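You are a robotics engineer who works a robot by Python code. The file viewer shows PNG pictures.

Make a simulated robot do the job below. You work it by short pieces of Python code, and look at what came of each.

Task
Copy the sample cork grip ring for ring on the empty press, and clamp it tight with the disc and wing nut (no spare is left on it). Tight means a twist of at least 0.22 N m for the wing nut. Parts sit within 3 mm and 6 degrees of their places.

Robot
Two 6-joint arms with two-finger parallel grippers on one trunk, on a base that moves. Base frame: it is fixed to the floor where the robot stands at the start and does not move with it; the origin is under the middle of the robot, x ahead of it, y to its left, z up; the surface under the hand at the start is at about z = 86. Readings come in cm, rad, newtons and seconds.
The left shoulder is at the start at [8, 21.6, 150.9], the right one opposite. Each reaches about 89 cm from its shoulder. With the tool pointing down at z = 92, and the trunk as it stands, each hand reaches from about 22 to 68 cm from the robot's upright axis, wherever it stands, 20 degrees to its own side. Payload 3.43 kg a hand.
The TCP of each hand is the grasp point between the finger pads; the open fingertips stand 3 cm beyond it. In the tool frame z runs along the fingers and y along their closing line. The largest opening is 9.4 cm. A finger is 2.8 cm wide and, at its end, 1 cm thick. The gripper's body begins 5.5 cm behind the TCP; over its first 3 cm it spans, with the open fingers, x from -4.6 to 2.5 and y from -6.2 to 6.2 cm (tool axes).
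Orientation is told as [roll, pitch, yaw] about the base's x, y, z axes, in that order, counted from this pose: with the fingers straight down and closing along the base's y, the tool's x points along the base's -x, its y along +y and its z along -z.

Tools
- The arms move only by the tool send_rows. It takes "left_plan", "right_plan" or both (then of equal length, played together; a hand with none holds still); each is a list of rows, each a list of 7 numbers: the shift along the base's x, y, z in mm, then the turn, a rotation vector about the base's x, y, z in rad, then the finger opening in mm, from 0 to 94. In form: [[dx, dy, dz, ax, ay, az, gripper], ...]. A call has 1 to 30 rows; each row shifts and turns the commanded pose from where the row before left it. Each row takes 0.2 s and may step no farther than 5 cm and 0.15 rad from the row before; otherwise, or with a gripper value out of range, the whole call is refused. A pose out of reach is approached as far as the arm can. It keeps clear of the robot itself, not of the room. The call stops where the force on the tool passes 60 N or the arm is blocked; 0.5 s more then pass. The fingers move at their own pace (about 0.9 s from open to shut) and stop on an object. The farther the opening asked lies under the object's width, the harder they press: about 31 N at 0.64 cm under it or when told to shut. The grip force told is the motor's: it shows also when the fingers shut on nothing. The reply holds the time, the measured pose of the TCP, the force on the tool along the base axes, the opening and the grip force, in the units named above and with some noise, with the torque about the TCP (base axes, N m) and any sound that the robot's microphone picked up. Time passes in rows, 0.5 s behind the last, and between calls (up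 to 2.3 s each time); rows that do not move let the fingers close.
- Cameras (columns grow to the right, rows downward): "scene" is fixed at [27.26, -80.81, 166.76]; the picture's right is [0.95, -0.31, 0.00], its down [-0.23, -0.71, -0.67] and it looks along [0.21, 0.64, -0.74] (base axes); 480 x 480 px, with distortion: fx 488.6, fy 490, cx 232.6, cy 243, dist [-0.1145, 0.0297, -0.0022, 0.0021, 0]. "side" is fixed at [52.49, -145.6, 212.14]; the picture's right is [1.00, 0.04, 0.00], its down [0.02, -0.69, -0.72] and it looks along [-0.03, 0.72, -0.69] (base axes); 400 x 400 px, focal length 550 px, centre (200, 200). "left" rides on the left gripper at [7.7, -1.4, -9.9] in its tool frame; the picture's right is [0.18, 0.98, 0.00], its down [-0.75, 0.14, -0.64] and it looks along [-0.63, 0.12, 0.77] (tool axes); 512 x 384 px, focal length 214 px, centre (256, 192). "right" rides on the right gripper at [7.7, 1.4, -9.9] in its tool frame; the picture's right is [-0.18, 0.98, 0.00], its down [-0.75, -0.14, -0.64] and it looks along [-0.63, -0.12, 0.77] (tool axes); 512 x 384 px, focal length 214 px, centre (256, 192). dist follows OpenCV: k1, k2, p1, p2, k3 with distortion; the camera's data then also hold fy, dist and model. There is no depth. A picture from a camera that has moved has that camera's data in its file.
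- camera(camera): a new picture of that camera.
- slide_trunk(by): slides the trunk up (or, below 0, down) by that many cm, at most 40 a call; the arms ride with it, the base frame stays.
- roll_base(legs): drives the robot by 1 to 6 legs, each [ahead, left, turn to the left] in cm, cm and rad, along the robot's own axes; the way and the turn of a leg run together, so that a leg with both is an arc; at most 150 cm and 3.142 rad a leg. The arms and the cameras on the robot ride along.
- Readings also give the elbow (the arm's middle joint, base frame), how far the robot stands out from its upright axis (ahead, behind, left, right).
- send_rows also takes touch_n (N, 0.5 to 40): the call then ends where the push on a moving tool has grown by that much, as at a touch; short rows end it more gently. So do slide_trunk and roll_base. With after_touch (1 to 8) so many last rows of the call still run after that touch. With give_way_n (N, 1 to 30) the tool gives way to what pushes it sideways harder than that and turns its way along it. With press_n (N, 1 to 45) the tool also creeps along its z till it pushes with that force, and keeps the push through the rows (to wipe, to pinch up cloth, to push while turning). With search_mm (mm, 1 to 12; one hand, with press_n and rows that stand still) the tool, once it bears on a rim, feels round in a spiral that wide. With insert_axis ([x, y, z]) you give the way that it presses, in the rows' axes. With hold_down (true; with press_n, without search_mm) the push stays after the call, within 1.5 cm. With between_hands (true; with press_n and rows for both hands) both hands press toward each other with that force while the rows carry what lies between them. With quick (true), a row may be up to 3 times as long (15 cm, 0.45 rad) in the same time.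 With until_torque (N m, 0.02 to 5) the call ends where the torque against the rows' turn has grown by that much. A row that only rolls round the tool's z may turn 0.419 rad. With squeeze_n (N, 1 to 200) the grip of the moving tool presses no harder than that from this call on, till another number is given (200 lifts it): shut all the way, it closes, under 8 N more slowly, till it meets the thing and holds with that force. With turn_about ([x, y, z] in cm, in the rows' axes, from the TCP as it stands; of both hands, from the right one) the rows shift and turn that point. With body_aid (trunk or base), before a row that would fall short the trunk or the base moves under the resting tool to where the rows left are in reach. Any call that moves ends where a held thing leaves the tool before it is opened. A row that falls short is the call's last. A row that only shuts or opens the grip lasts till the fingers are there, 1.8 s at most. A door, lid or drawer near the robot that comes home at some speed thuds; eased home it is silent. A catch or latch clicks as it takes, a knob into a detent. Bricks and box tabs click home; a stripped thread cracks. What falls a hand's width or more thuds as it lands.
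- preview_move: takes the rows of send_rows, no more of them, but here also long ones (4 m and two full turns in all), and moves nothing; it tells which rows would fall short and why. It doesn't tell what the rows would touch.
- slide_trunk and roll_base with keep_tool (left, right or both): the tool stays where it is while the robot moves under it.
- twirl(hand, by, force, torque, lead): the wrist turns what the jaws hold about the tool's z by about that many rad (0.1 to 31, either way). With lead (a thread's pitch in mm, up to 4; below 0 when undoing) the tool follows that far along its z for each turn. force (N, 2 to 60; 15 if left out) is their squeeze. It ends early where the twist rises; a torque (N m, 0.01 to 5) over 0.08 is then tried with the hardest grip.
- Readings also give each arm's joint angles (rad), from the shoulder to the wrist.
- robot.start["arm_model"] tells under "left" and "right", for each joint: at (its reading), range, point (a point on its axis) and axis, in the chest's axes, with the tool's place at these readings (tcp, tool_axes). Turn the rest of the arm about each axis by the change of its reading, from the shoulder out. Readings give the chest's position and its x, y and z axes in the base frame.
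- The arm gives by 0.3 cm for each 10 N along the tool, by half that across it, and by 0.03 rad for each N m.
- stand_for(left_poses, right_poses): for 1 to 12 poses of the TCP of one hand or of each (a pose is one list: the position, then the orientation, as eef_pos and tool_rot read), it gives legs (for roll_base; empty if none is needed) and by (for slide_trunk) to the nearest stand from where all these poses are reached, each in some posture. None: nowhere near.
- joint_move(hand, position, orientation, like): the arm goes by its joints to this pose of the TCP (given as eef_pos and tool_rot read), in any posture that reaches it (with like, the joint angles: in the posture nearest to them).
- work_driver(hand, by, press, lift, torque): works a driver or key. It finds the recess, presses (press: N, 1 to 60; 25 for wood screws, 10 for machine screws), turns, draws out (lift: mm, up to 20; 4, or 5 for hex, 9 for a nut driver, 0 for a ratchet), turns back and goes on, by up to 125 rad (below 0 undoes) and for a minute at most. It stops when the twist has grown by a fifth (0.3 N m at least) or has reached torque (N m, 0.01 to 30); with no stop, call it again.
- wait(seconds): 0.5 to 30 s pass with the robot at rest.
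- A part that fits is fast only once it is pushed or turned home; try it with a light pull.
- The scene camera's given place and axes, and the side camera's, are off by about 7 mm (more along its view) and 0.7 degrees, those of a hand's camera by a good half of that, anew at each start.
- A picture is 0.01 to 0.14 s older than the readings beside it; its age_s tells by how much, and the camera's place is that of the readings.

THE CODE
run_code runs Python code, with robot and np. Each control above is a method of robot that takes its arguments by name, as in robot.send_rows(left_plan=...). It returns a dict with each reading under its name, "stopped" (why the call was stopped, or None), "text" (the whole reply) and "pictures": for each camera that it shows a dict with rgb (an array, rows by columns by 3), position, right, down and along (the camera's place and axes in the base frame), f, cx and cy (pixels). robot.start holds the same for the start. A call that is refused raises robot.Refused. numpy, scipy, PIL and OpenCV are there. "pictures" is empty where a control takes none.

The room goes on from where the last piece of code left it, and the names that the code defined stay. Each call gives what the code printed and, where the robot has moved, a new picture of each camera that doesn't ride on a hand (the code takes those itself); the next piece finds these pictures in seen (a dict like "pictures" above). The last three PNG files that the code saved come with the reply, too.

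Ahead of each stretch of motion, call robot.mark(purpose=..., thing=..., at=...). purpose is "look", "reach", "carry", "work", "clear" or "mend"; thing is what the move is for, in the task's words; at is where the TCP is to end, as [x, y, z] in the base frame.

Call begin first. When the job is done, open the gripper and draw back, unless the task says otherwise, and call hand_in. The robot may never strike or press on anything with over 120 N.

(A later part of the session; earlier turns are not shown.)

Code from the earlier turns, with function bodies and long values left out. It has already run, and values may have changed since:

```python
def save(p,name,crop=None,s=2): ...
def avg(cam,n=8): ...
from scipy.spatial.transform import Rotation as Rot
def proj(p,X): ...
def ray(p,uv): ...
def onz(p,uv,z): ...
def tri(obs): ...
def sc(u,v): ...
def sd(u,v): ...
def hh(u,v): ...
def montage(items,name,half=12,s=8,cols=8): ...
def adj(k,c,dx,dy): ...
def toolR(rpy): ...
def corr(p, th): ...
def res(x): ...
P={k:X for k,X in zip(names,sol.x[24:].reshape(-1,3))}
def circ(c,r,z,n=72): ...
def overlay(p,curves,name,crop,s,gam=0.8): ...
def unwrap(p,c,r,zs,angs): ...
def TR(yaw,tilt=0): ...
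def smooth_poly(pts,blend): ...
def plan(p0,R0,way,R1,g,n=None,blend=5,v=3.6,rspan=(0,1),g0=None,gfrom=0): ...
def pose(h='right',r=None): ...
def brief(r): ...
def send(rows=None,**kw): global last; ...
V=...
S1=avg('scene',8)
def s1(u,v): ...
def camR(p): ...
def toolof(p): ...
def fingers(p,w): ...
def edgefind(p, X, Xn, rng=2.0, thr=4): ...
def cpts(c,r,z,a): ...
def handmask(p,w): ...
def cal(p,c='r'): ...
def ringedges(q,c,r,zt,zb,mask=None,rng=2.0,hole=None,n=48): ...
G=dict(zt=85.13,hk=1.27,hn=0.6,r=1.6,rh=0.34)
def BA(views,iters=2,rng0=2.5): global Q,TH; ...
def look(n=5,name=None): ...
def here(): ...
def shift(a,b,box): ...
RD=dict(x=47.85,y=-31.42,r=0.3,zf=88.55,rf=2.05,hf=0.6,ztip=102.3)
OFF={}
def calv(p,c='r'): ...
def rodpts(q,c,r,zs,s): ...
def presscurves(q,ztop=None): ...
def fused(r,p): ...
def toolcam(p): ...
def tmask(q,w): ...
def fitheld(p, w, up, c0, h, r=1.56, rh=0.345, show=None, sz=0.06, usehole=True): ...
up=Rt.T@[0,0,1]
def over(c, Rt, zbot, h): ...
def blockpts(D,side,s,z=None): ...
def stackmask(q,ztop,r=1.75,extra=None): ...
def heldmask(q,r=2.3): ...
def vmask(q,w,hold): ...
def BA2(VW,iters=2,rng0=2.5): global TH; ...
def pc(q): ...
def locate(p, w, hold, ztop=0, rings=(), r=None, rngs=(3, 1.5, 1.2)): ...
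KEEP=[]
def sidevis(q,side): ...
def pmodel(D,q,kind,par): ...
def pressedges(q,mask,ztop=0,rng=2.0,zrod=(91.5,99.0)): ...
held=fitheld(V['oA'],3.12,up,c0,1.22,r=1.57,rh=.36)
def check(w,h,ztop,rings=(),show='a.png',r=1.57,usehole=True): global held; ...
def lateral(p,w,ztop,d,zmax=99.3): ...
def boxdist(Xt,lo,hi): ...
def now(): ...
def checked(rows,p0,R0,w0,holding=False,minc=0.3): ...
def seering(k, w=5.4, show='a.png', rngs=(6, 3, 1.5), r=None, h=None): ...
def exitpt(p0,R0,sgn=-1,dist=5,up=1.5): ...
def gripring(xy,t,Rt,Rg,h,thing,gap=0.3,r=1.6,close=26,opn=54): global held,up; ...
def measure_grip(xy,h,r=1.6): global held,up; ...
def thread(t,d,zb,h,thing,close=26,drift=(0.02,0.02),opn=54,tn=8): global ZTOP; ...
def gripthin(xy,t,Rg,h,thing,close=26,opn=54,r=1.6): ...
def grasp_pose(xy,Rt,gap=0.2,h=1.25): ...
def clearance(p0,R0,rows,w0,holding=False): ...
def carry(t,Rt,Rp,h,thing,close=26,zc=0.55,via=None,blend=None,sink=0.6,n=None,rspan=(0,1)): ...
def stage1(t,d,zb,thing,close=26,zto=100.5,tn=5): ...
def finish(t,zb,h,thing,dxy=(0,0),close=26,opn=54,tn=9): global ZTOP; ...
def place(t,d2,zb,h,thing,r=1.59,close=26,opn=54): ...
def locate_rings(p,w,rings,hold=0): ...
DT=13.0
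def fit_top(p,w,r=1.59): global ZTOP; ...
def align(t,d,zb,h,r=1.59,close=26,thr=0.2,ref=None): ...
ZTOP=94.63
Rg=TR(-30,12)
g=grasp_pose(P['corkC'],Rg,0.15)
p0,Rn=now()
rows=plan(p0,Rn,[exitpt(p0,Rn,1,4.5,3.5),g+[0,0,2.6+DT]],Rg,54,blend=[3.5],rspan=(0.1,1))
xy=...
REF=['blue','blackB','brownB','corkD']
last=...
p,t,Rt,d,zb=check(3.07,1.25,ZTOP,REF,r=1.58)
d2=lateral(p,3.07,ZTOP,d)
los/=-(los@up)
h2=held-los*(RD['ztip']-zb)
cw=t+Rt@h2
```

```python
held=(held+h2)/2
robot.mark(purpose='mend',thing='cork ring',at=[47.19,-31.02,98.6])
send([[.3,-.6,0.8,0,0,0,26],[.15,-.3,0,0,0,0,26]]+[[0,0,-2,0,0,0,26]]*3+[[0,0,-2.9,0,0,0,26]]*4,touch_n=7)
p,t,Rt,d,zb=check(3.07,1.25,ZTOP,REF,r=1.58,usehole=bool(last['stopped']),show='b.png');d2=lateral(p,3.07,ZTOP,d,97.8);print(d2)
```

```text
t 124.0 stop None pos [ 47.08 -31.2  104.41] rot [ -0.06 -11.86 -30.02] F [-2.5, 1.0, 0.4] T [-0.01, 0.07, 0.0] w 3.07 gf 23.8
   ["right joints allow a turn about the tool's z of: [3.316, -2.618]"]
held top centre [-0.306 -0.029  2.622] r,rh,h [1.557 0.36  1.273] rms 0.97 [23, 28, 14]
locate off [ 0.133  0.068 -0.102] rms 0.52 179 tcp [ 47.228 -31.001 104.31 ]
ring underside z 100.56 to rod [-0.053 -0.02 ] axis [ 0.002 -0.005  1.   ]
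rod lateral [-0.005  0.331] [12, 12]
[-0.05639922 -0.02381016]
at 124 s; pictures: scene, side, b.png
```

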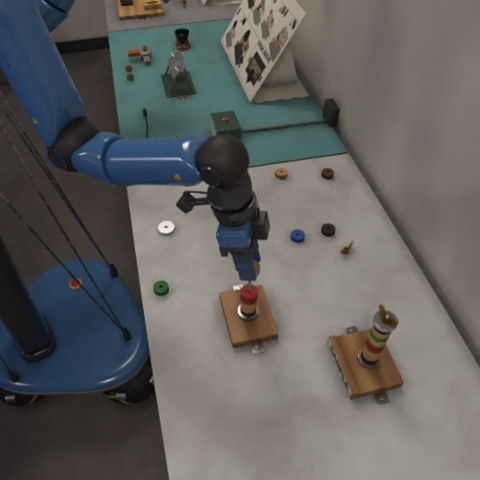

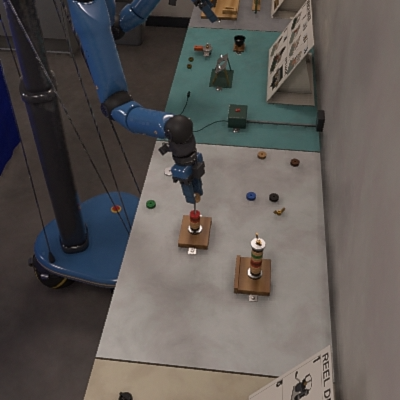

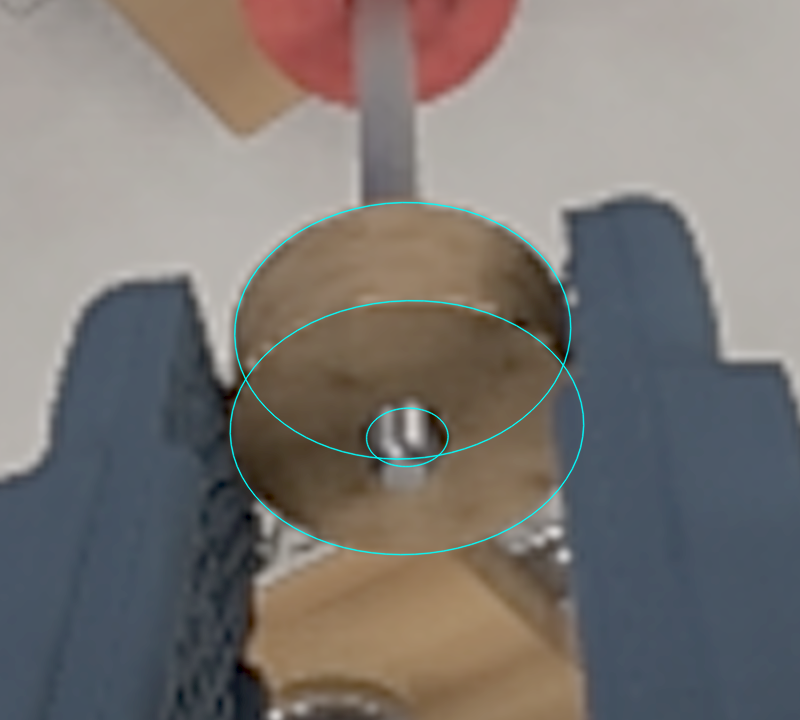

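```python
robot.mark(purpose='carry',thing='cork ring',at=[47.15,-31.0,98.6])
ok=finish(t,zb,1.26,'cork ring',(-0.11,0.02));print(ok)
if ok: z=fit_top(KEEP[-1],5.4)
```

```text
t 127.2 stop None pos [ 47.14 -31.12  98.72] rot [  0.   -11.97 -29.97] F [0.4, 0.1, 0.3] T [0.0, -0.03, 0.02] w 3.07 gf 23.3
   ["right joints allow a turn about the tool's z of: [3.316, -2.618]"]
t 128.0 stop None pos [ 47.18 -31.14  98.69] rot [  0.   -11.97 -29.97] F [0.2, 0.6, 0.6] T [-0.05, -0.01, -0.01] w 5.42 gf 0.2
   ["right joints allow a turn about the tool's z of: [3.316, -2.618]"]
locate off [ 0.162  0.144 -0.099] rms 0.52 210 tcp [ 47.186 -31.051  98.505]
True
stack top [-7.0000e-03 -1.1000e-02  9.5885e+01] model 95.89
at 128 s; pictures: scene, side, c.png
```

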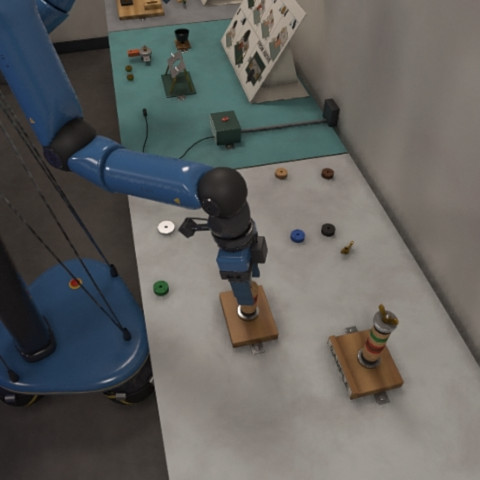

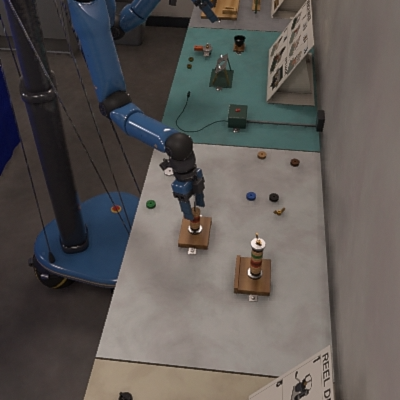

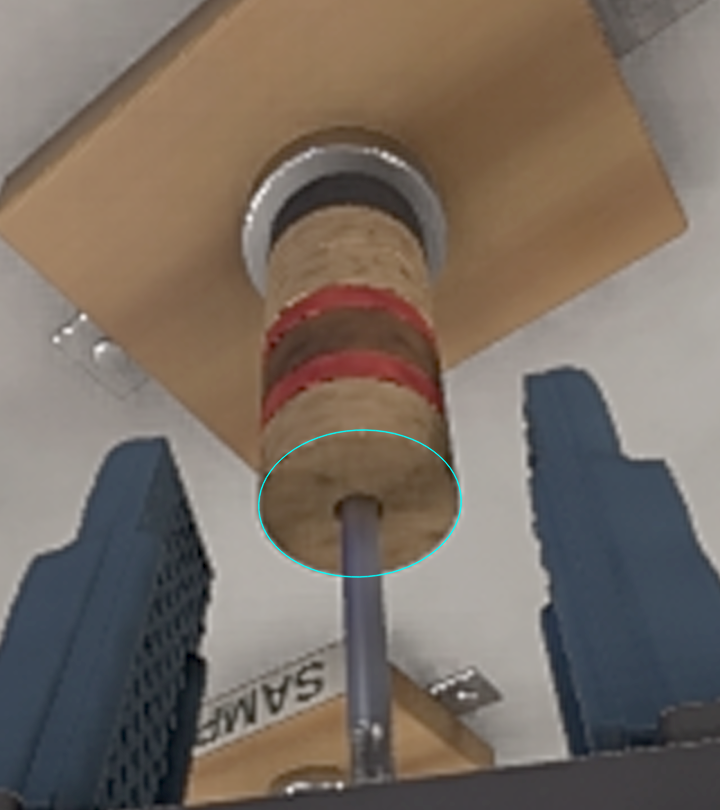

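```python
Rg=TR(-35,4);g=grasp_pose(P['green'],Rg,0.2);p0,Rn=now()
rows=plan(p0,Rn,[exitpt(p0,Rn,-1,7,2.2),g+[.8,-.6,7.5],g+[0,0,2.5]],Rg,54,blend=[3,4],rspan=(0.15,.9),n=10)
if checked(rows,p0,Rn,5.4,minc=0.15):
    robot.mark(purpose='reach',thing='green ring',at=g.tolist());send(rows)
    xy,t,Rt,good=seering('green');print(t,g)
```

```text
10 rows {'rod': (1.49, 0), 'stack': (0.89, 0), 'block': (7.77, 0), 'sample': (15.29, 0)} right hand would fall short: row 8, 9, 10 (row 8: the arm would meet the robot's body; short by 2.9 cm and 0.017 rad; no clear posture reaches the last pose from here; it does with the base 7.1 cm ahead and 7.1 to the left; it does with the tool turned by [-0.052, 0.262, -0.017] rad about the base axes; with body_aid the robot looks for a place from which the rows are in reach)
at 128 s; pictures: scene, side
```

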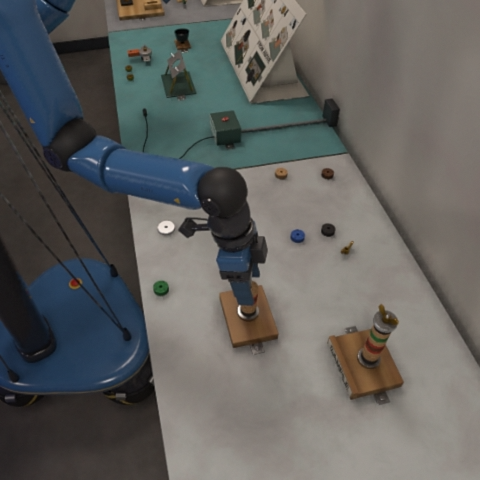

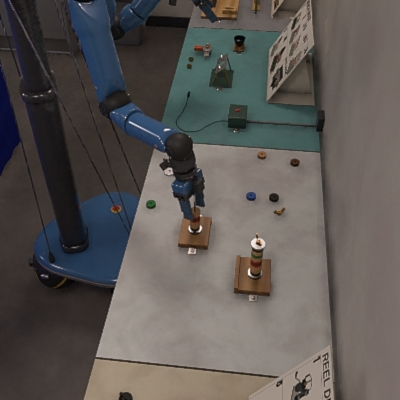

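```python
P['disc']=onz(cal(S1,'s'),s1(129,277),G['zt']+0.7);print(P['disc'])
def tryposes(k,cands,hov=(0,2.5)):
    for yaw,tilt in cands:
        Rg=TR(yaw,tilt);g=grasp_pose(P[k],Rg,0.1);rv=Rot.from_matrix(Rg@Rn.T).as_rotvec()
        m=g+[3,-3,5];rows=[[*((m-p0)*10),*rv,54],[*((g+[0,0,2.5]-m)*10),0,0,0,54],[0,0,-25,0,0,0,54]]
        print(k,yaw,tilt,robot.preview_move(right_plan=[[float(v) for v in r] for r in rows])['text'][:130])
tryposes('green',[(-35,4),(-35,2),(-35,0),(-35,-3),(-35,-6),(-50,-8),(-50,-12),(0,0),(30,0),(-100,0)])
tryposes('disc',[(-15,3),(-15,0),(-15,-4),(-15,-8),(-15,-15),(-60,0),(40,0)])
```

```text
[37.96735082 -2.66758276 86.26121095]
green -35 4 right hand would fall short: row 2, 3 (row 2: the arm would meet the robot's body; short by 2.1 cm and 0.0 rad; no clear posture r
green -35 2 right hand would fall short: row 2, 3 (row 2: the arm would meet the robot's body; short by 1.2 cm and 0.0 rad; the last pose is i
green -35 0 every row is in reach
green -35 -3 every row is in reach
green -35 -6 every row is in reach
green -50 -8 every row is in reach
green -50 -12 every row is in reach
green 0 0 every row is in reach
green 30 0 right hand would fall short: row 2 (row 2: the arm would meet the robot's body; short by 0.5 cm and 0.0 rad; another posture of th
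green -100 0 right hand would fall short: row 2 (row 2: the arm would meet the robot's body; short by 0.4 cm and 0.0 rad; the last pose is in r
disc -15 3 right hand would fall short: row 1, 2, 3 (row 1: the arm would meet the robot's body; short by 1.9 cm and 0.017 rad; no clear post
disc -15 0 right hand would fall short: row 2, 3 (row 2: the arm would meet the robot's body; short by 2.7 cm and 0.0 rad; the last pose is i
disc -15 -4 every row is in reach
disc -15 -8 every row is in reach
disc -15 -15 every row is in reach
disc -60 0 right hand would fall short: row 2, 3 (row 2: the arm would meet the robot's body; short by 2.1 cm and 0.0 rad; another posture of
disc 40 0 right hand would fall short: row 2, 3 (row 2: the arm would meet the robot's body; short by 1.9 cm and 0.0 rad; the last pose is i
at 128 s; pictures: scene, side
```

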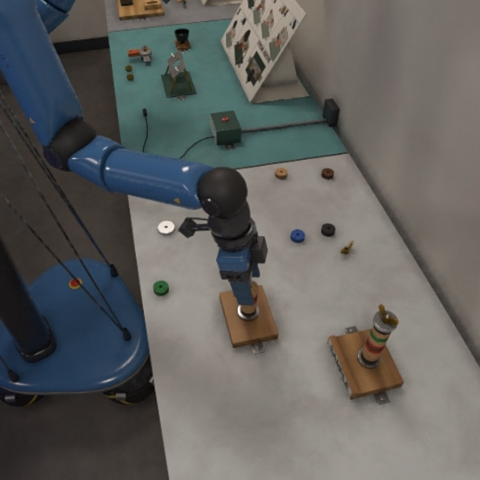

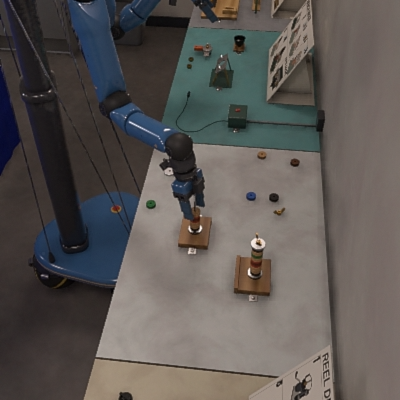

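```python
Rg=TR(-35,0);g=grasp_pose(P['green'],Rg,0.2);p0,Rn=now()
for via in ([2.2,-1.8,5],[3,-2.5,4.5],[3.5,-3,3.8]):
    rows=plan(p0,Rn,[exitpt(p0,Rn,-1,6.5,1.7),g+via,g+[0,0,2.1]],Rg,54,blend=[3,3],rspan=(0.08,.7),n=11)
    if checked(rows,p0,Rn,5.4,minc=0.15):
        robot.mark(purpose='reach',thing='green ring',at=g.tolist());send(rows)
        xy,t,Rt,good=seering('green');print(t,g);break
```

```text
11 rows {'rod': (1.46, 0), 'stack': (0.89, 0), 'block': (7.17, 6), 'sample': (15.26, 0)} right hand would fall short: row 11 (row 11: the arm would meet the robot's body; short by 0.5 cm and 0.0 rad; the last pose is in reach with the trunk moved by -10.0 cm; with body_aid the robot looks for a place from which the rows are in reach)
11 rows {'rod': (1.46, 0), 'stack': (0.89, 0), 'block': (6.53, 6), 'sample': (15.26, 0)} right hand would fall short: row 11 (row 11: the arm would meet the robot's body; short by 0.5 cm and 0.0 rad; the last pose is in reach with the trunk moved by -10.0 cm; with body_aid the robot looks for a place from which the rows are in reach)
11 rows {'rod': (1.46, 0), 'stack': (0.89, 0), 'block': (5.86, 6), 'sample': (15.26, 0)} right hand would fall short: row 11 (row 11: the arm would meet the robot's body; short by 0.4 cm and 0.0 rad; the last pose is in reach with the trunk moved by -10.0 cm; with body_aid the robot looks for a place from which the rows are in reach)
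at 128 s; pictures: scene, side
```

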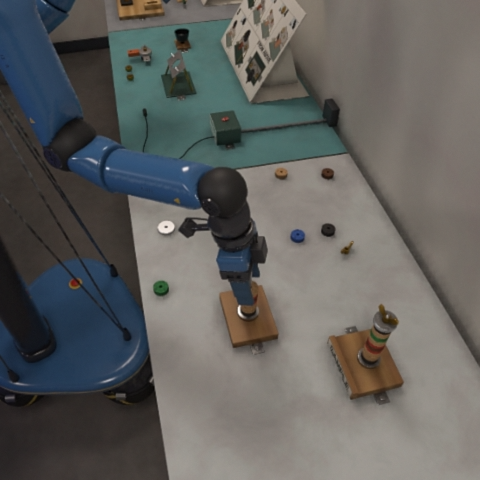

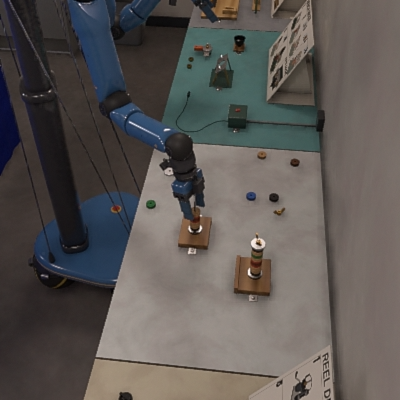

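```python
Rg=TR(-42,-1);fw=np.array([np.cos(np.radians(-42)),np.sin(np.radians(-42)),0])
g=grasp_pose(P['green']+0.55*fw,Rg,0.2);p0,Rn=now()
rows=plan(p0,Rn,[exitpt(p0,Rn,-1,6.5,1.7),g+[2.2,-1.8,5],g+[0,0,2.1]],Rg,54,blend=[3,3],rspan=(0.12,.75),n=11)
print(robot.preview_move(right_plan=rows+[[0,0,-21,0,0,0,54]])['text'])
if checked(rows,p0,Rn,5.4,minc=0.15):
    robot.mark(purpose='reach',thing='green ring',at=g.tolist());send(rows)
    xy,t,Rt,good=seering('green');print(t,g)
```

```text
every row is in reach
11 rows {'rod': (1.46, 0), 'stack': (0.89, 0), 'block': (6.82, 6), 'sample': (15.25, 0)} every row is in reach
t 130.5 stop None pos [ 33.25 -19.52  91.39] rot [  0.     1.15 -42.17] F [-0.5, 0.2, 0.0] T [0.01, -0.02, 0.04] w 5.42 gf 0.0
   ["right joints allow a turn about the tool's z of: [3.142, -2.793]"]
green at [ 32.883 -19.487   1.601] was [ 33.05 -19.4 ] rms 0.4 49
[ 33.21599358 -19.49124175  91.3643962 ] [ 33.34384635 -19.59515546  89.23948197]
at 131 s; pictures: scene, side, a.png
```

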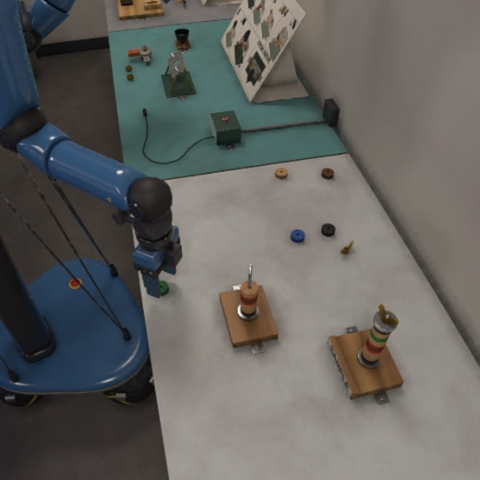

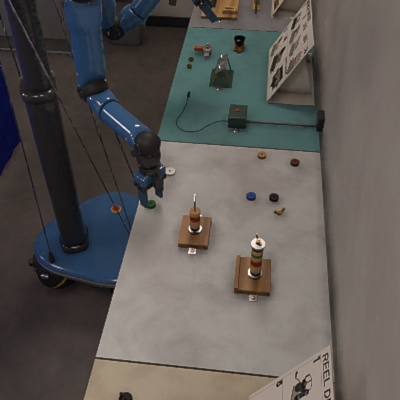

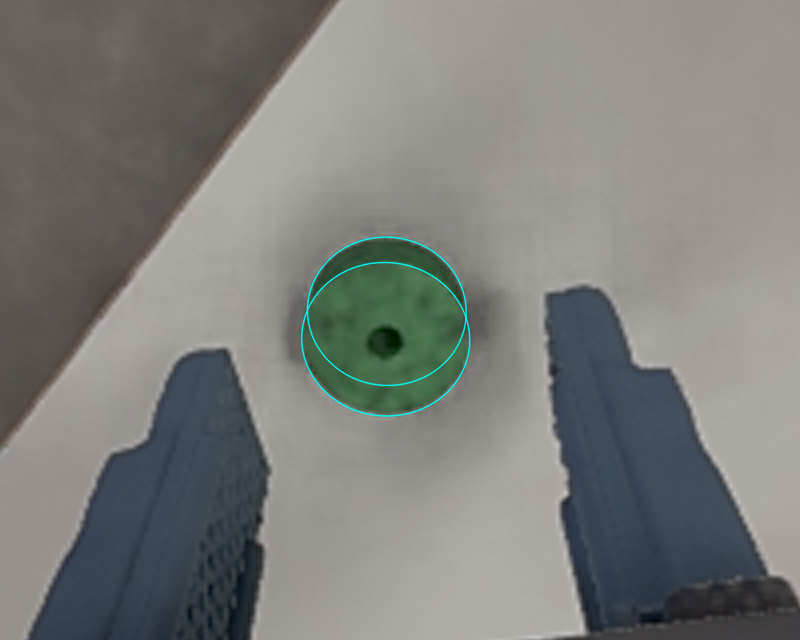

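```python
g=grasp_pose(xy+0.55*fw[:2],Rg,0.2);robot.mark(purpose='reach',thing='green ring',at=g.tolist())
send(plan(t,Rt,[g],Rg,54,n=4)+[[0,0,0,0,0,0,26]])
t,Rt=measure_grip(xy,1.25,1.59)
if 2.95<last['right_grip_width']<3.3:
    done=carry(t,Rt,TR(-25,-1),1.25,'green ring',via=lambda tg:[t+[2.5,-1.5,4.5],tg+[1.2,5,-.2],tg],blend=[4,3],zc=.5,sink=.45)
    if done:
        w=last['right_grip_width']
        p,t,Rt,d,zb=check(w,1.25,ZTOP,REF,r=1.58);d2=lateral(p,w,ZTOP,d);print(d2)
```

```text
t 132.9 stop None pos [ 33.36 -19.9   89.21] rot [  0.06   0.86 -41.71] F [-0.6, -0.5, -0.7] T [-0.01, -0.05, -0.02] w 3.1 gf 23.6
   ["right joints allow a turn about the tool's z of: [3.142, -2.793]"]
expected [ 0.503 -0.031  2.427]
held top centre [ 0.434 -0.044  2.426] r,rh,h [1.597 0.34  1.157] rms 0.64 [24, 28, 16, 24]
16 rows {'rod': (0.19, 15), 'stack': (3.69, 7), 'block': (6.21, 4), 'sample': (16.81, 15)} every row is in reach
t 136.6 stop None pos [ 48.35 -31.6  106.25] rot [  0.11   1.2  -24.87] F [0.2, -0.1, -0.1] T [0.01, 0.0, -0.01] w 3.1 gf 24.1
   ["right joints allow a turn about the tool's z of: [3.316, -2.618]"]
aimed [ 48.33 -31.63 106.42]
held top centre [ 0.438 -0.045  2.428] r,rh,h [1.588 0.336 1.169] rms 0.82 [24, 28, 11, 24]
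locate off [ 0.164 -0.093 -0.107] rms 0.44 181 tcp [ 48.452 -31.485 106.289]
ring underside z 102.62 to rod [-0.111 -0.148] axis [ 0.005 -0.001  1.   ]
rod lateral [-0.008  0.314] [9, 9]
[-0.11601572 -0.15358708]
at 137 s; pictures: scene, side, b.png, a.png
```

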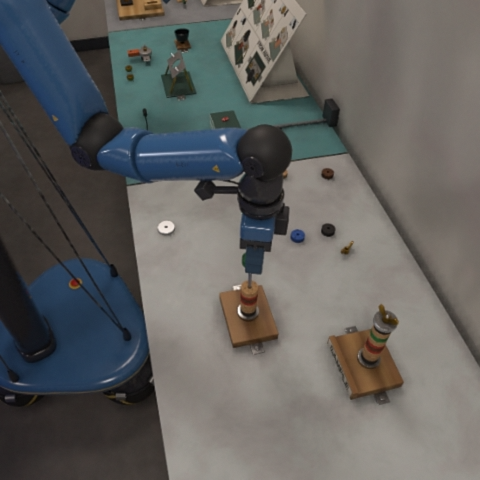

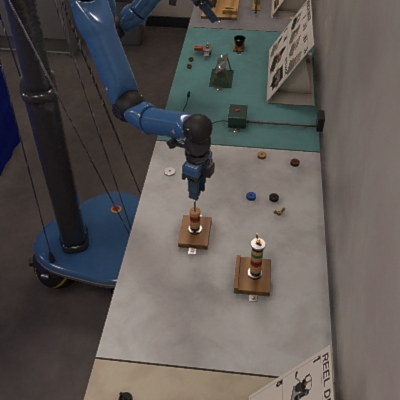

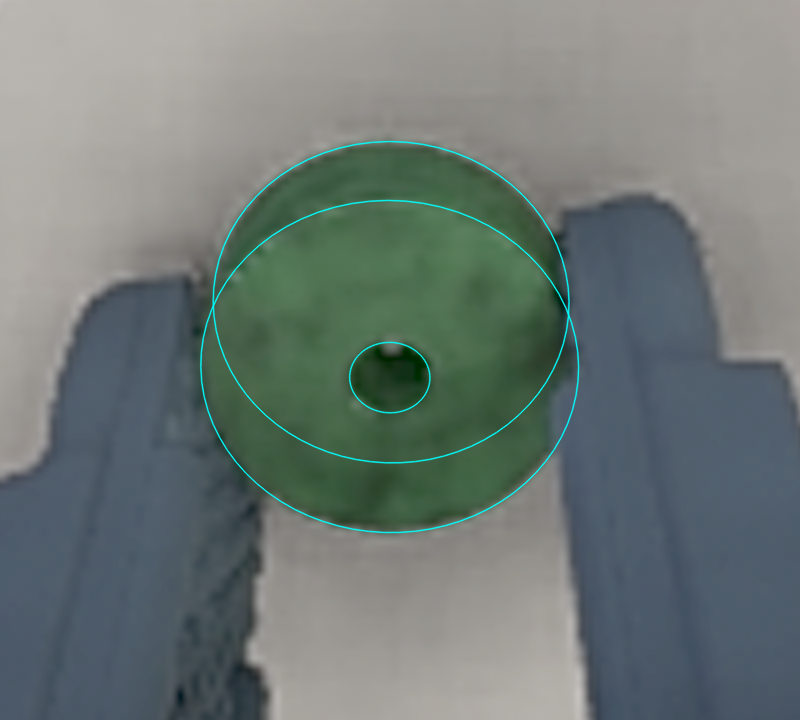

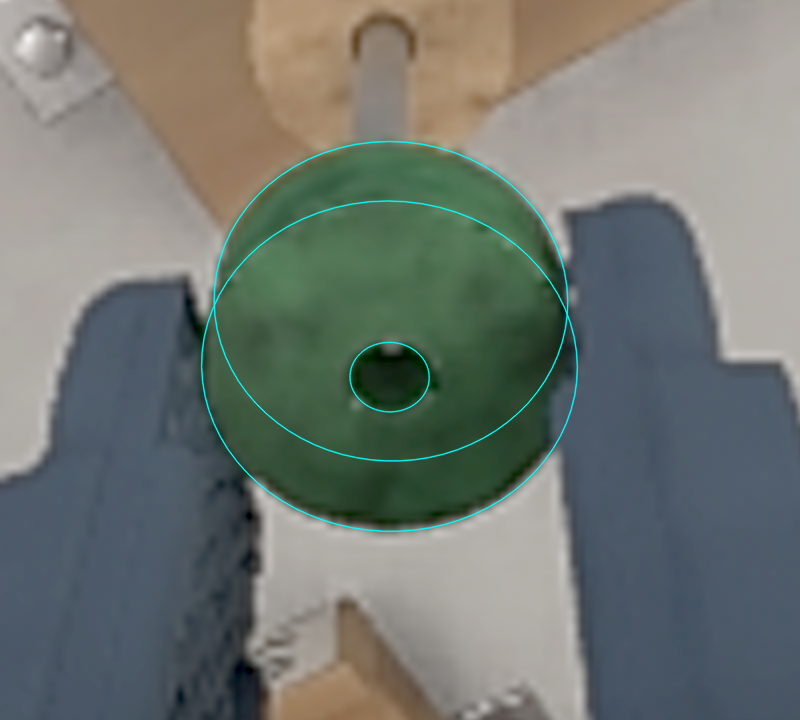

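```python
def place(t,d2,zb,h,thing,r=1.59,close=26,opn=54):
    if not stage1(t,d2,zb,thing,close,tn=7): return False
    w=last['right_grip_width'];F=np.array(last['right_force'][:2])
    p,t,Rt,d,zb=check(w,h,ZTOP,REF,r=r,usehole=False,show='b.png')
    d2=d+(F*0.025 if np.linalg.norm(F)>1.6 else 0);print('mid offset',d2)
    return finish(t,zb,h,thing,np.clip(d2,-.12,.12),close,opn)
ok=place(t,d2,zb,1.26,'green ring');print(ok)
if ok: z=fit_top(KEEP[-1],5.4)
```

```text
t 139.0 stop None pos [ 48.18 -31.71 104.23] rot [  0.06   1.03 -24.87] F [1.4, -0.6, 0.2] T [-0.04, -0.04, 0.0] w 3.1 gf 23.6
   ["right joints allow a turn about the tool's z of: [3.316, -2.618]"]
held top centre [ 0.427 -0.052  2.429] r,rh,h [1.582 0.36  1.216] rms 0.8 [24, 28, 13]
locate off [ 0.219  0.051 -0.099] rms 0.55 159 tcp [ 48.298 -31.568 104.258]
ring underside z 100.58 to rod [ 0.031 -0.047] axis [0.003 0.001 1.   ]
mid offset [ 0.03141316 -0.04712829]
t 141.6 stop None pos [ 48.24 -31.68  99.63] rot [  0.06   1.03 -24.87] F [2.6, -1.4, 0.5] T [-0.05, -0.05, 0.0] w 3.1 gf 24.2
   ["right joints allow a turn about the tool's z of: [3.316, -2.618]"]
t 142.4 stop None pos [ 48.22 -31.66  99.62] rot [  0.06   1.03 -24.87] F [-0.1, -0.1, 0.1] T [0.0, -0.03, -0.01] w 5.41 gf 0.0
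   ["right joints allow a turn about the tool's z of: [3.316, -2.618]"]
locate off [-0.035 -0.01  -0.055] rms 0.5 203 tcp [ 48.242 -31.581  99.718]
True
stack top [-1.2000e-02 -1.4000e-02  9.7079e+01] model 97.15
at 142 s; pictures: scene, side, b.png, c.png
```

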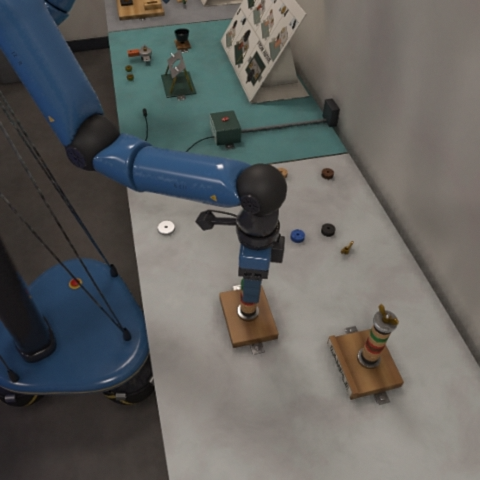

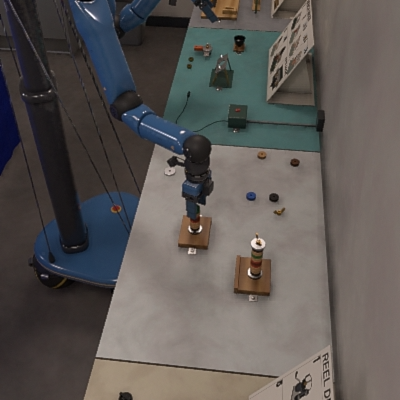

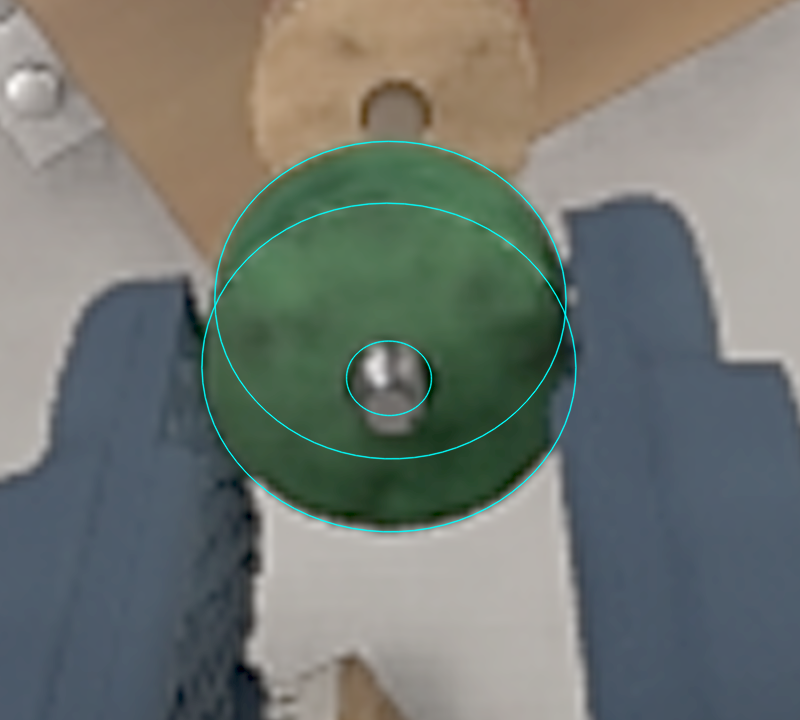

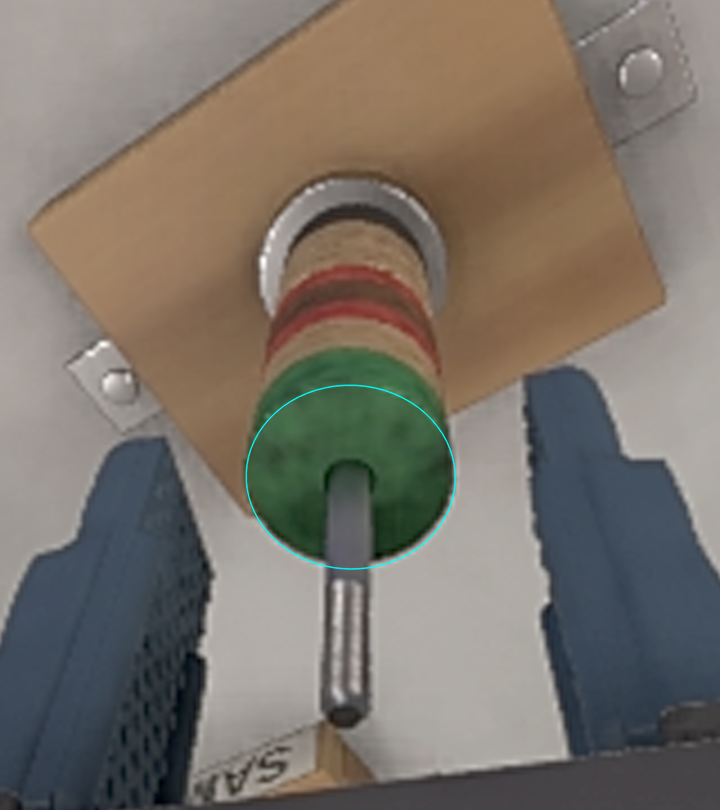

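```python
ZTOP=97.12
Rg=TR(-18,6.5);g=grasp_pose(P['corkD'],Rg,0.18);p0,Rn=now()
rows=plan(p0,Rn,[exitpt(p0,Rn,1,6.5,2.3),g+[-2,-5,8],g+[0,0,2.5]],Rg,54,blend=[3,5],rspan=(0.1,.8))
print(robot.preview_move(right_plan=rows+[[0,0,-25,0,0,0,54]])['text'])
if checked(rows,p0,Rn,5.4,minc=0.15):
    robot.mark(purpose='reach',thing='cork ring',at=g.tolist());send(rows)
    xy,t,Rt,good=seering('corkD');print(t,g)
```

```text
every row is in reach
20 rows {'rod': (2.22, 0), 'stack': (1.03, 1), 'block': (8.84, 0), 'sample': (10.06, 4)} every row is in reach
t 146.7 stop None pos [69.91  6.79 91.92] rot [  0.    -6.25 -18.16] F [0.3, -0.2, -0.7] T [0.02, 0.02, -0.07] w 5.41 gf 0.2
   ["right joints allow a turn about the tool's z of: [2.443, -3.316]"]
corkD at [70.439  6.586  1.608] was [70.38  6.7 ] rms 0.52 47
[69.8561627   6.83563659 91.91057482] [69.82535251  6.93438975 89.29921755]
at 147 s; pictures: scene, side, a.png
```

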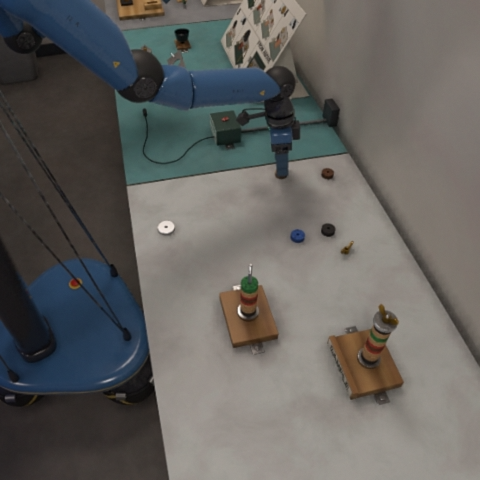

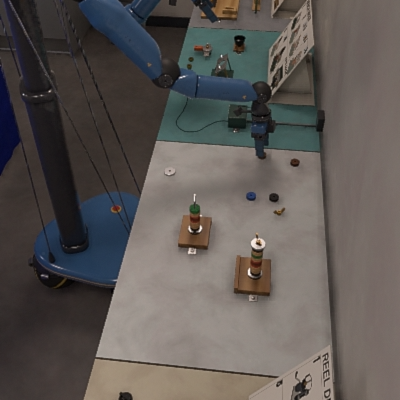

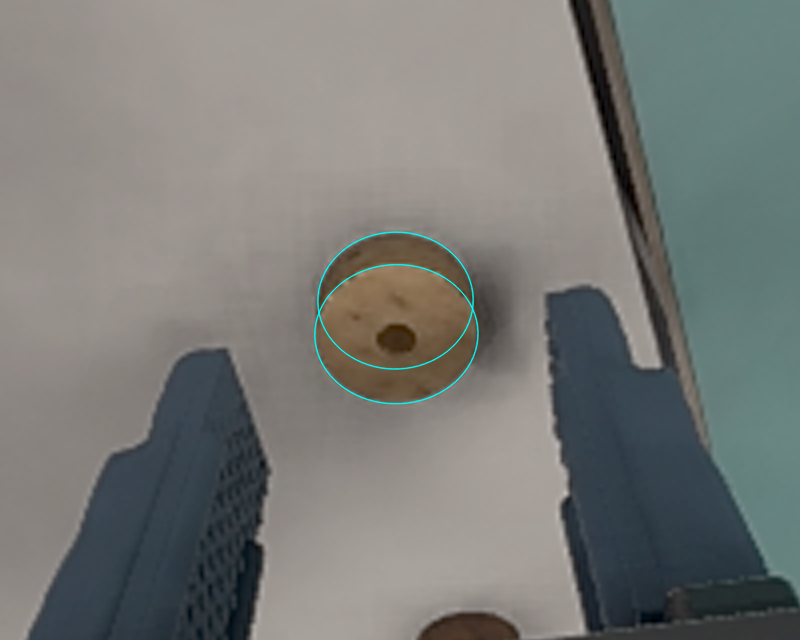

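```python
REF=['blue','blackB','brownB']
t,Rt=gripring(xy,t,Rt,Rg,1.25,'cork ring',gap=0.18,r=1.59)
if 2.95<last['right_grip_width']<3.3:
    if carry(t,Rt,TR(-25,6.5),1.25,'cork ring',via=lambda tg:[t+[-.8,-1.2,6.5],tg+[4,7,.3],tg]):
        w=last['right_grip_width']
        p,t,Rt,d,zb=check(w,1.25,ZTOP,REF,r=1.58);d2=lateral(p,w,ZTOP,d);print(d2)
        t,d2,zb=align(t,d2,zb,1.25,thr=0.22)
        if np.linalg.norm(d2)<.22:
            ok=place(t,d2,zb,1.26,'cork ring');print(ok)
            if ok: z=fit_top(KEEP[-1],5.4)
```

```text
t 149.2 stop None pos [70.02  6.86 89.18] rot [  0.11  -6.65 -17.65] F [-0.6, 0.0, 1.7] T [0.01, -0.02, -0.01] w 3.01 gf 18.1
   ["right joints allow a turn about the tool's z of: [2.443, -3.316]"]
expected [-0.272 -0.149  2.414]
held top centre [-0.258 -0.052  2.414] r,rh,h [1.586 0.347 1.208] rms 0.69 [25, 27, 15, 24]
26 rows {'rod': (0.22, 25), 'stack': (5.44, 25), 'block': (14.97, 15), 'sample': (18.61, 25)} every row is in reach
t 154.7 stop None pos [ 47.42 -31.12 106.31] rot [ -0.17  -6.42 -25.21] F [-0.2, 0.8, 0.0] T [-0.01, 0.01, 0.0] w 3.01 gf 17.9
   ["right joints allow a turn about the tool's z of: [3.316, -2.618]"]
aimed [ 47.42 -31.19 106.42]
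held top centre [-0.274 -0.063  2.417] r,rh,h [1.572 0.344 1.245] rms 0.97 [23, 27, 15, 24]
locate off [0.121 0.059 0.015] rms 0.46 164 tcp [ 47.386 -31.067 106.314]
ring underside z 102.69 to rod [ 0.038 -0.098] axis [0.008 0.003 1.   ]
no rod edges
[ 0.03771877 -0.09787121]
t 157.1 stop None pos [ 47.41 -31.37 104.17] rot [ -0.23  -6.42 -25.32] F [0.7, 0.5, -0.2] T [0.01, 0.02, 0.02] w 3.01 gf 18.3
   ["right joints allow a turn about the tool's z of: [3.316, -2.618]"]
held top centre [-0.287 -0.049  2.418] r,rh,h [1.562 0.36  1.301] rms 1.03 [24, 28, 14]
locate off [ 0.195 -0.05  -0.03 ] rms 0.52 163 tcp [ 47.479 -31.225 104.146]
ring underside z 100.51 to rod [-0.071  0.057] axis [0.009 0.004 1.   ]
mid offset [-0.07070552  0.05666802]
t 159.2 stop None pos [ 47.37 -31.35 100.96] rot [ -0.34  -6.59 -25.21] F [2.8, -0.6, 0.6] T [-0.04, -0.11, -0.03] w 3.01 gf 18.2
   ["right joints allow a turn about the tool's z of: [3.316, -2.618]"]
t 160.0 stop None pos [ 47.3  -31.32 100.78] rot [  0.34  -6.42 -25.32] F [0.7, -0.1, -1.2] T [0.03, -0.01, 0.0] w 5.41 gf 0.1
   ["right joints allow a turn about the tool's z of: [3.316, -2.618]"]
locate off [ 0.109  0.113 -0.122] rms 0.55 164 tcp [ 47.296 -31.161 100.793]
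True
stack top [5.0000e-03 1.0000e-02 9.8376e+01] model 98.38
at 160 s; pictures: scene, side, a.png, b.png, c.png
```

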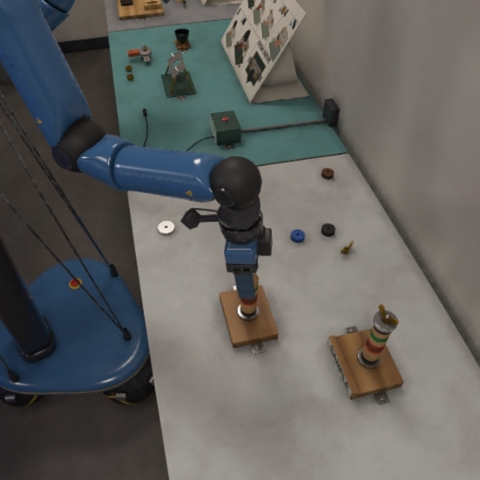

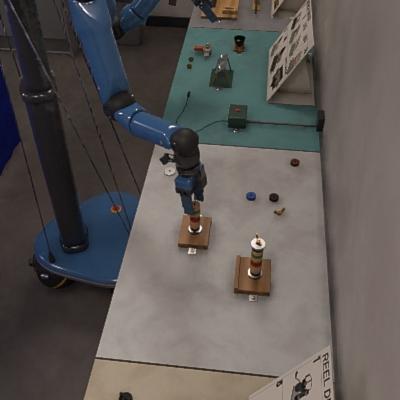

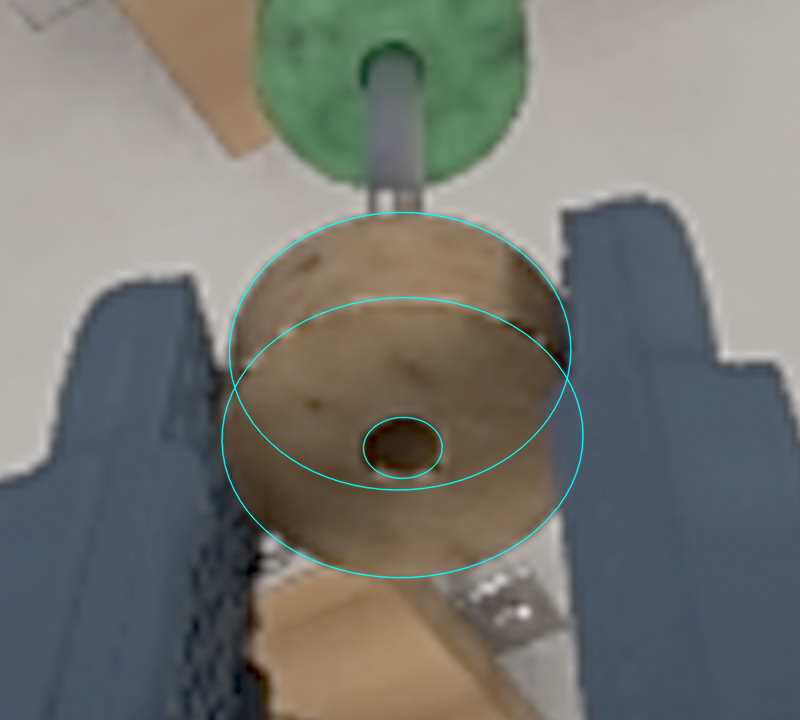

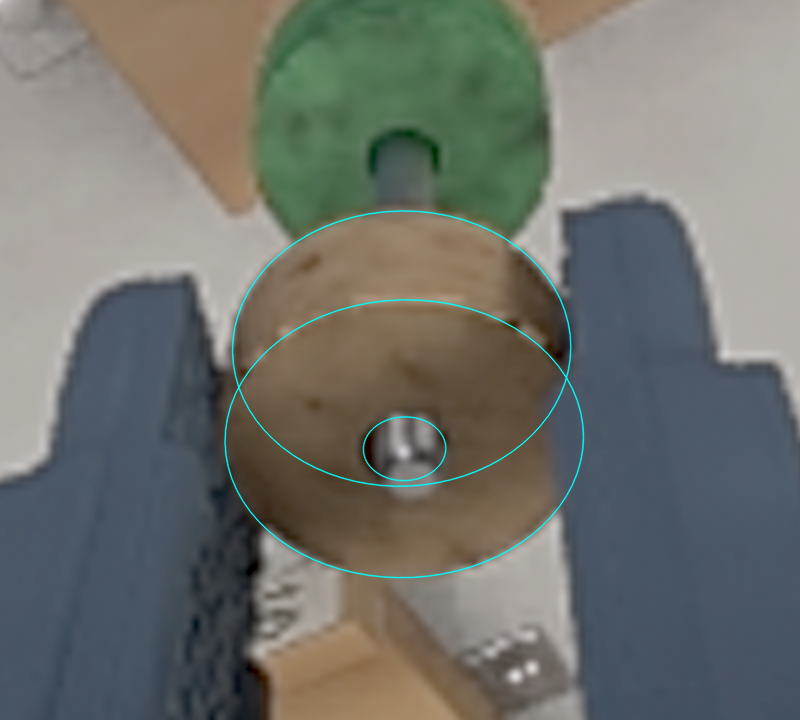

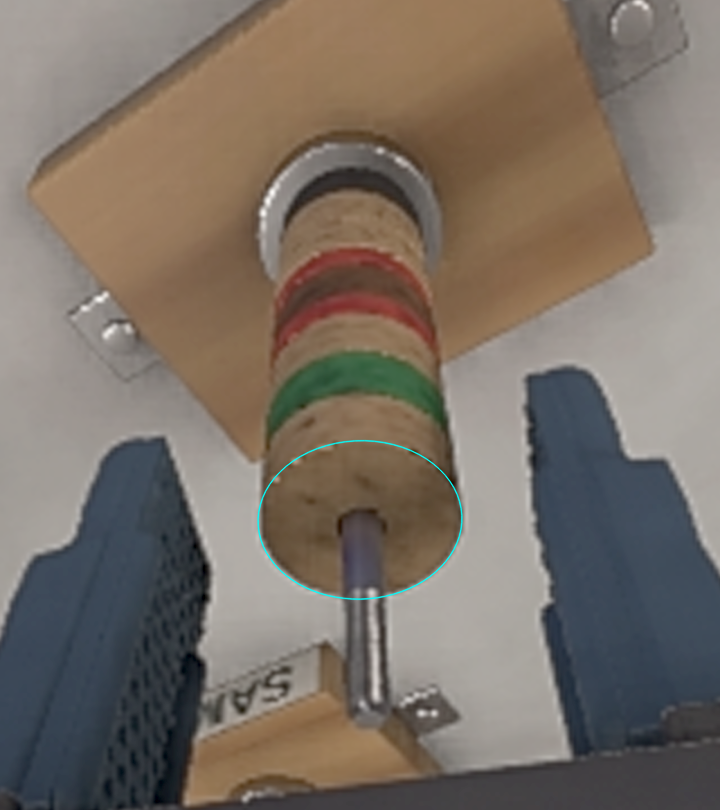

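```python
Rg=TR(-18,16);g=grasp_pose(P['blackB'],Rg,0.15);p0,Rn=now()
rows=plan(p0,Rn,[exitpt(p0,Rn,1,6,2.0),g+[-2.5,-1.5,8],g+[0,0,2.5]],Rg,54,blend=[3,5],rspan=(0.1,.8))
print(robot.preview_move(right_plan=rows+[[0,0,-25,0,0,0,54]])['text'])
if checked(rows,p0,Rn,5.4,minc=0.15):
    robot.mark(purpose='reach',thing='black ring',at=g.tolist());send(rows)
    xy,t,Rt,good=seering('blackB');print(t,g);V['nut3']=KEEP[-1];save(V['nut3'],'r.png')
```

```text
every row is in reach
14 rows {'rod': (2.14, 1), 'stack': (0.91, 1), 'block': (10.01, 0), 'sample': (11.22, 4)} every row is in reach
t 163.2 stop None pos [ 72.15 -14.79  91.62] rot [ -0.11 -16.04 -18.05] F [-0.2, -0.8, 0.0] T [-0.04, 0.0, 0.0] w 5.41 gf 0.1
   ["right joints allow a turn about the tool's z of: [2.967, -2.967]"]
blackB at [ 73.325 -15.145   1.591] was [ 73.15 -15.12] rms 0.31 49
[ 72.11783249 -14.73518301  91.71919792] [ 72.07604706 -14.715565    89.34454676]
at 163 s; pictures: scene, side, a.png, r.png
```

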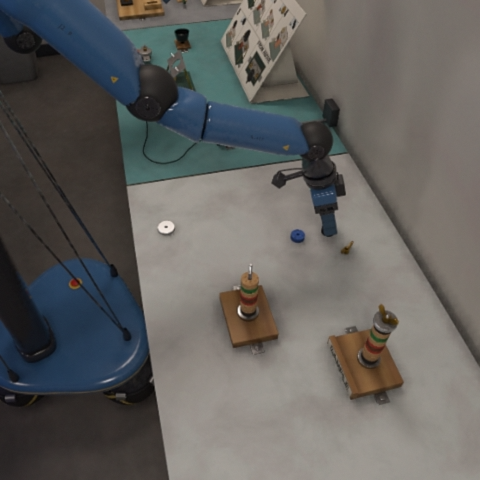

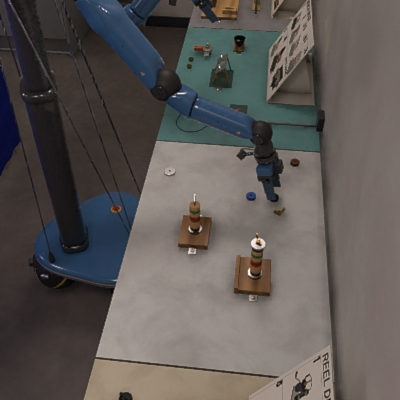

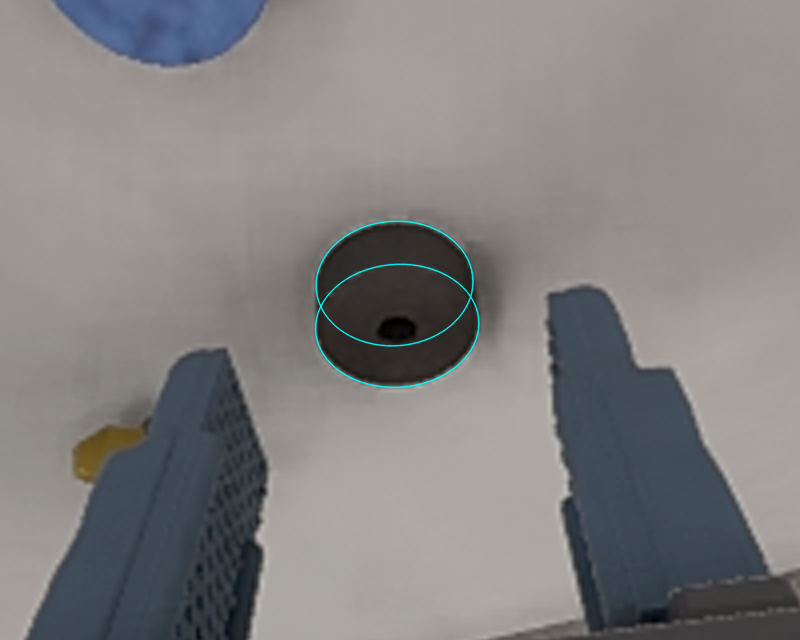

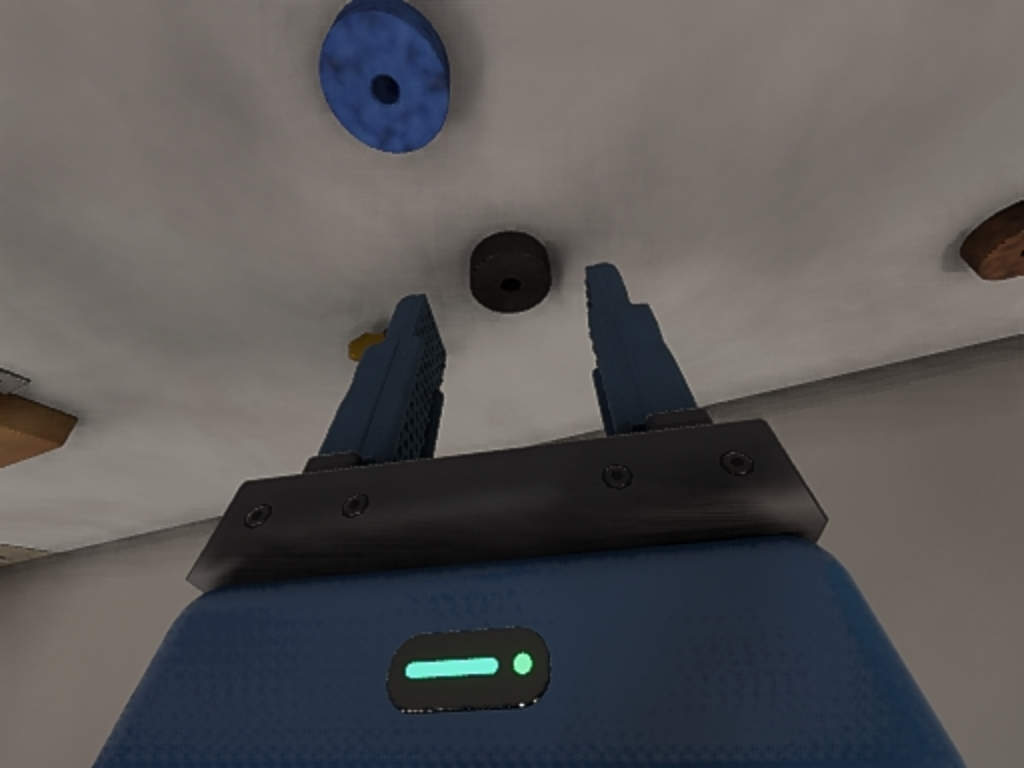

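```python
tf=t.copy();locate_rings(V['nut3'],5.4,['blue','blackB','brownB']);tv=toolof(V['nut3'])[0]+OFF[id(V['nut3'])];print('vision - fused',(tv-tf).round(3))
REF=['blue','brownB']
t,Rt=gripring(xy,t,Rt,Rg,1.25,'black ring',gap=0.18,r=1.57)
V['nut4']=look(8);locate_rings(V['nut4'],3.1,['blue'],1);print(t)
if 2.95<last['right_grip_width']<3.3:
    if carry(t,Rt,TR(-25,16),1.25,'black ring',via=lambda tg:[t+[-1.2,-.8,6.5],tg+[7,4.5,.3],tg]):
        w=last['right_grip_width']
        p,t,Rt,d,zb=check(w,1.25,ZTOP,REF,r=1.57);d2=lateral(p,w,ZTOP-.8,d,100.5);print(d2)
```

```text
ring-based off [-0.132 -0.013 -0.25 ] rms 0.42 tcp [ 72.01 -14.74  91.62]
vision - fused [-0.105 -0.006 -0.102]
t 165.7 stop None pos [ 72.29 -14.82  89.46] rot [ -0.06 -15.99 -17.65] F [-1.1, 0.3, 2.0] T [-0.01, 0.02, -0.02] w 3.08 gf 24.0
   ["right joints allow a turn about the tool's z of: [2.967, -2.967]"]
expected [-0.392 -0.044  2.865]
held top centre [-0.351 -0.055  2.855] r,rh,h [1.557 0.356 1.245] rms 0.83 [27, 29, 13, 24]
ring-based off [-0.038  0.027 -0.068] rms 0.3 tcp [ 72.19 -14.66  89.39]
[ 72.23338009 -14.73696884  89.4579495 ]
20 rows {'rod': (0.6, 19), 'stack': (4.27, 19), 'block': (13.28, 8), 'sample': (17.6, 9)} every row is in reach
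t 170.0 stop None pos [ 47.02 -30.89 106.89] rot [  0.29 -15.64 -24.81] F [0.0, 0.3, -0.1] T [0.0, 0.01, 0.0] w 3.08 gf 24.1
   ["right joints allow a turn about the tool's z of: [3.316, -2.618]"]
aimed [ 46.89 -30.94 106.7 ]
held top centre [-0.365 -0.061  2.859] r,rh,h [1.55  0.358 1.261] rms 0.63 [27, 30, 14, 24]
locate off [-0.083  0.14  -0.127] rms 0.53 110 tcp [ 46.936 -30.807 106.79 ]
ring underside z 102.89 to rod [-0.054 -0.139] axis [ 0.001 -0.009  1.   ]
rod lateral [-0.008  0.3  ] [13, 13]
[-0.05864191 -0.14539225]
at 170 s; pictures: scene, side, b.png, a.png
```

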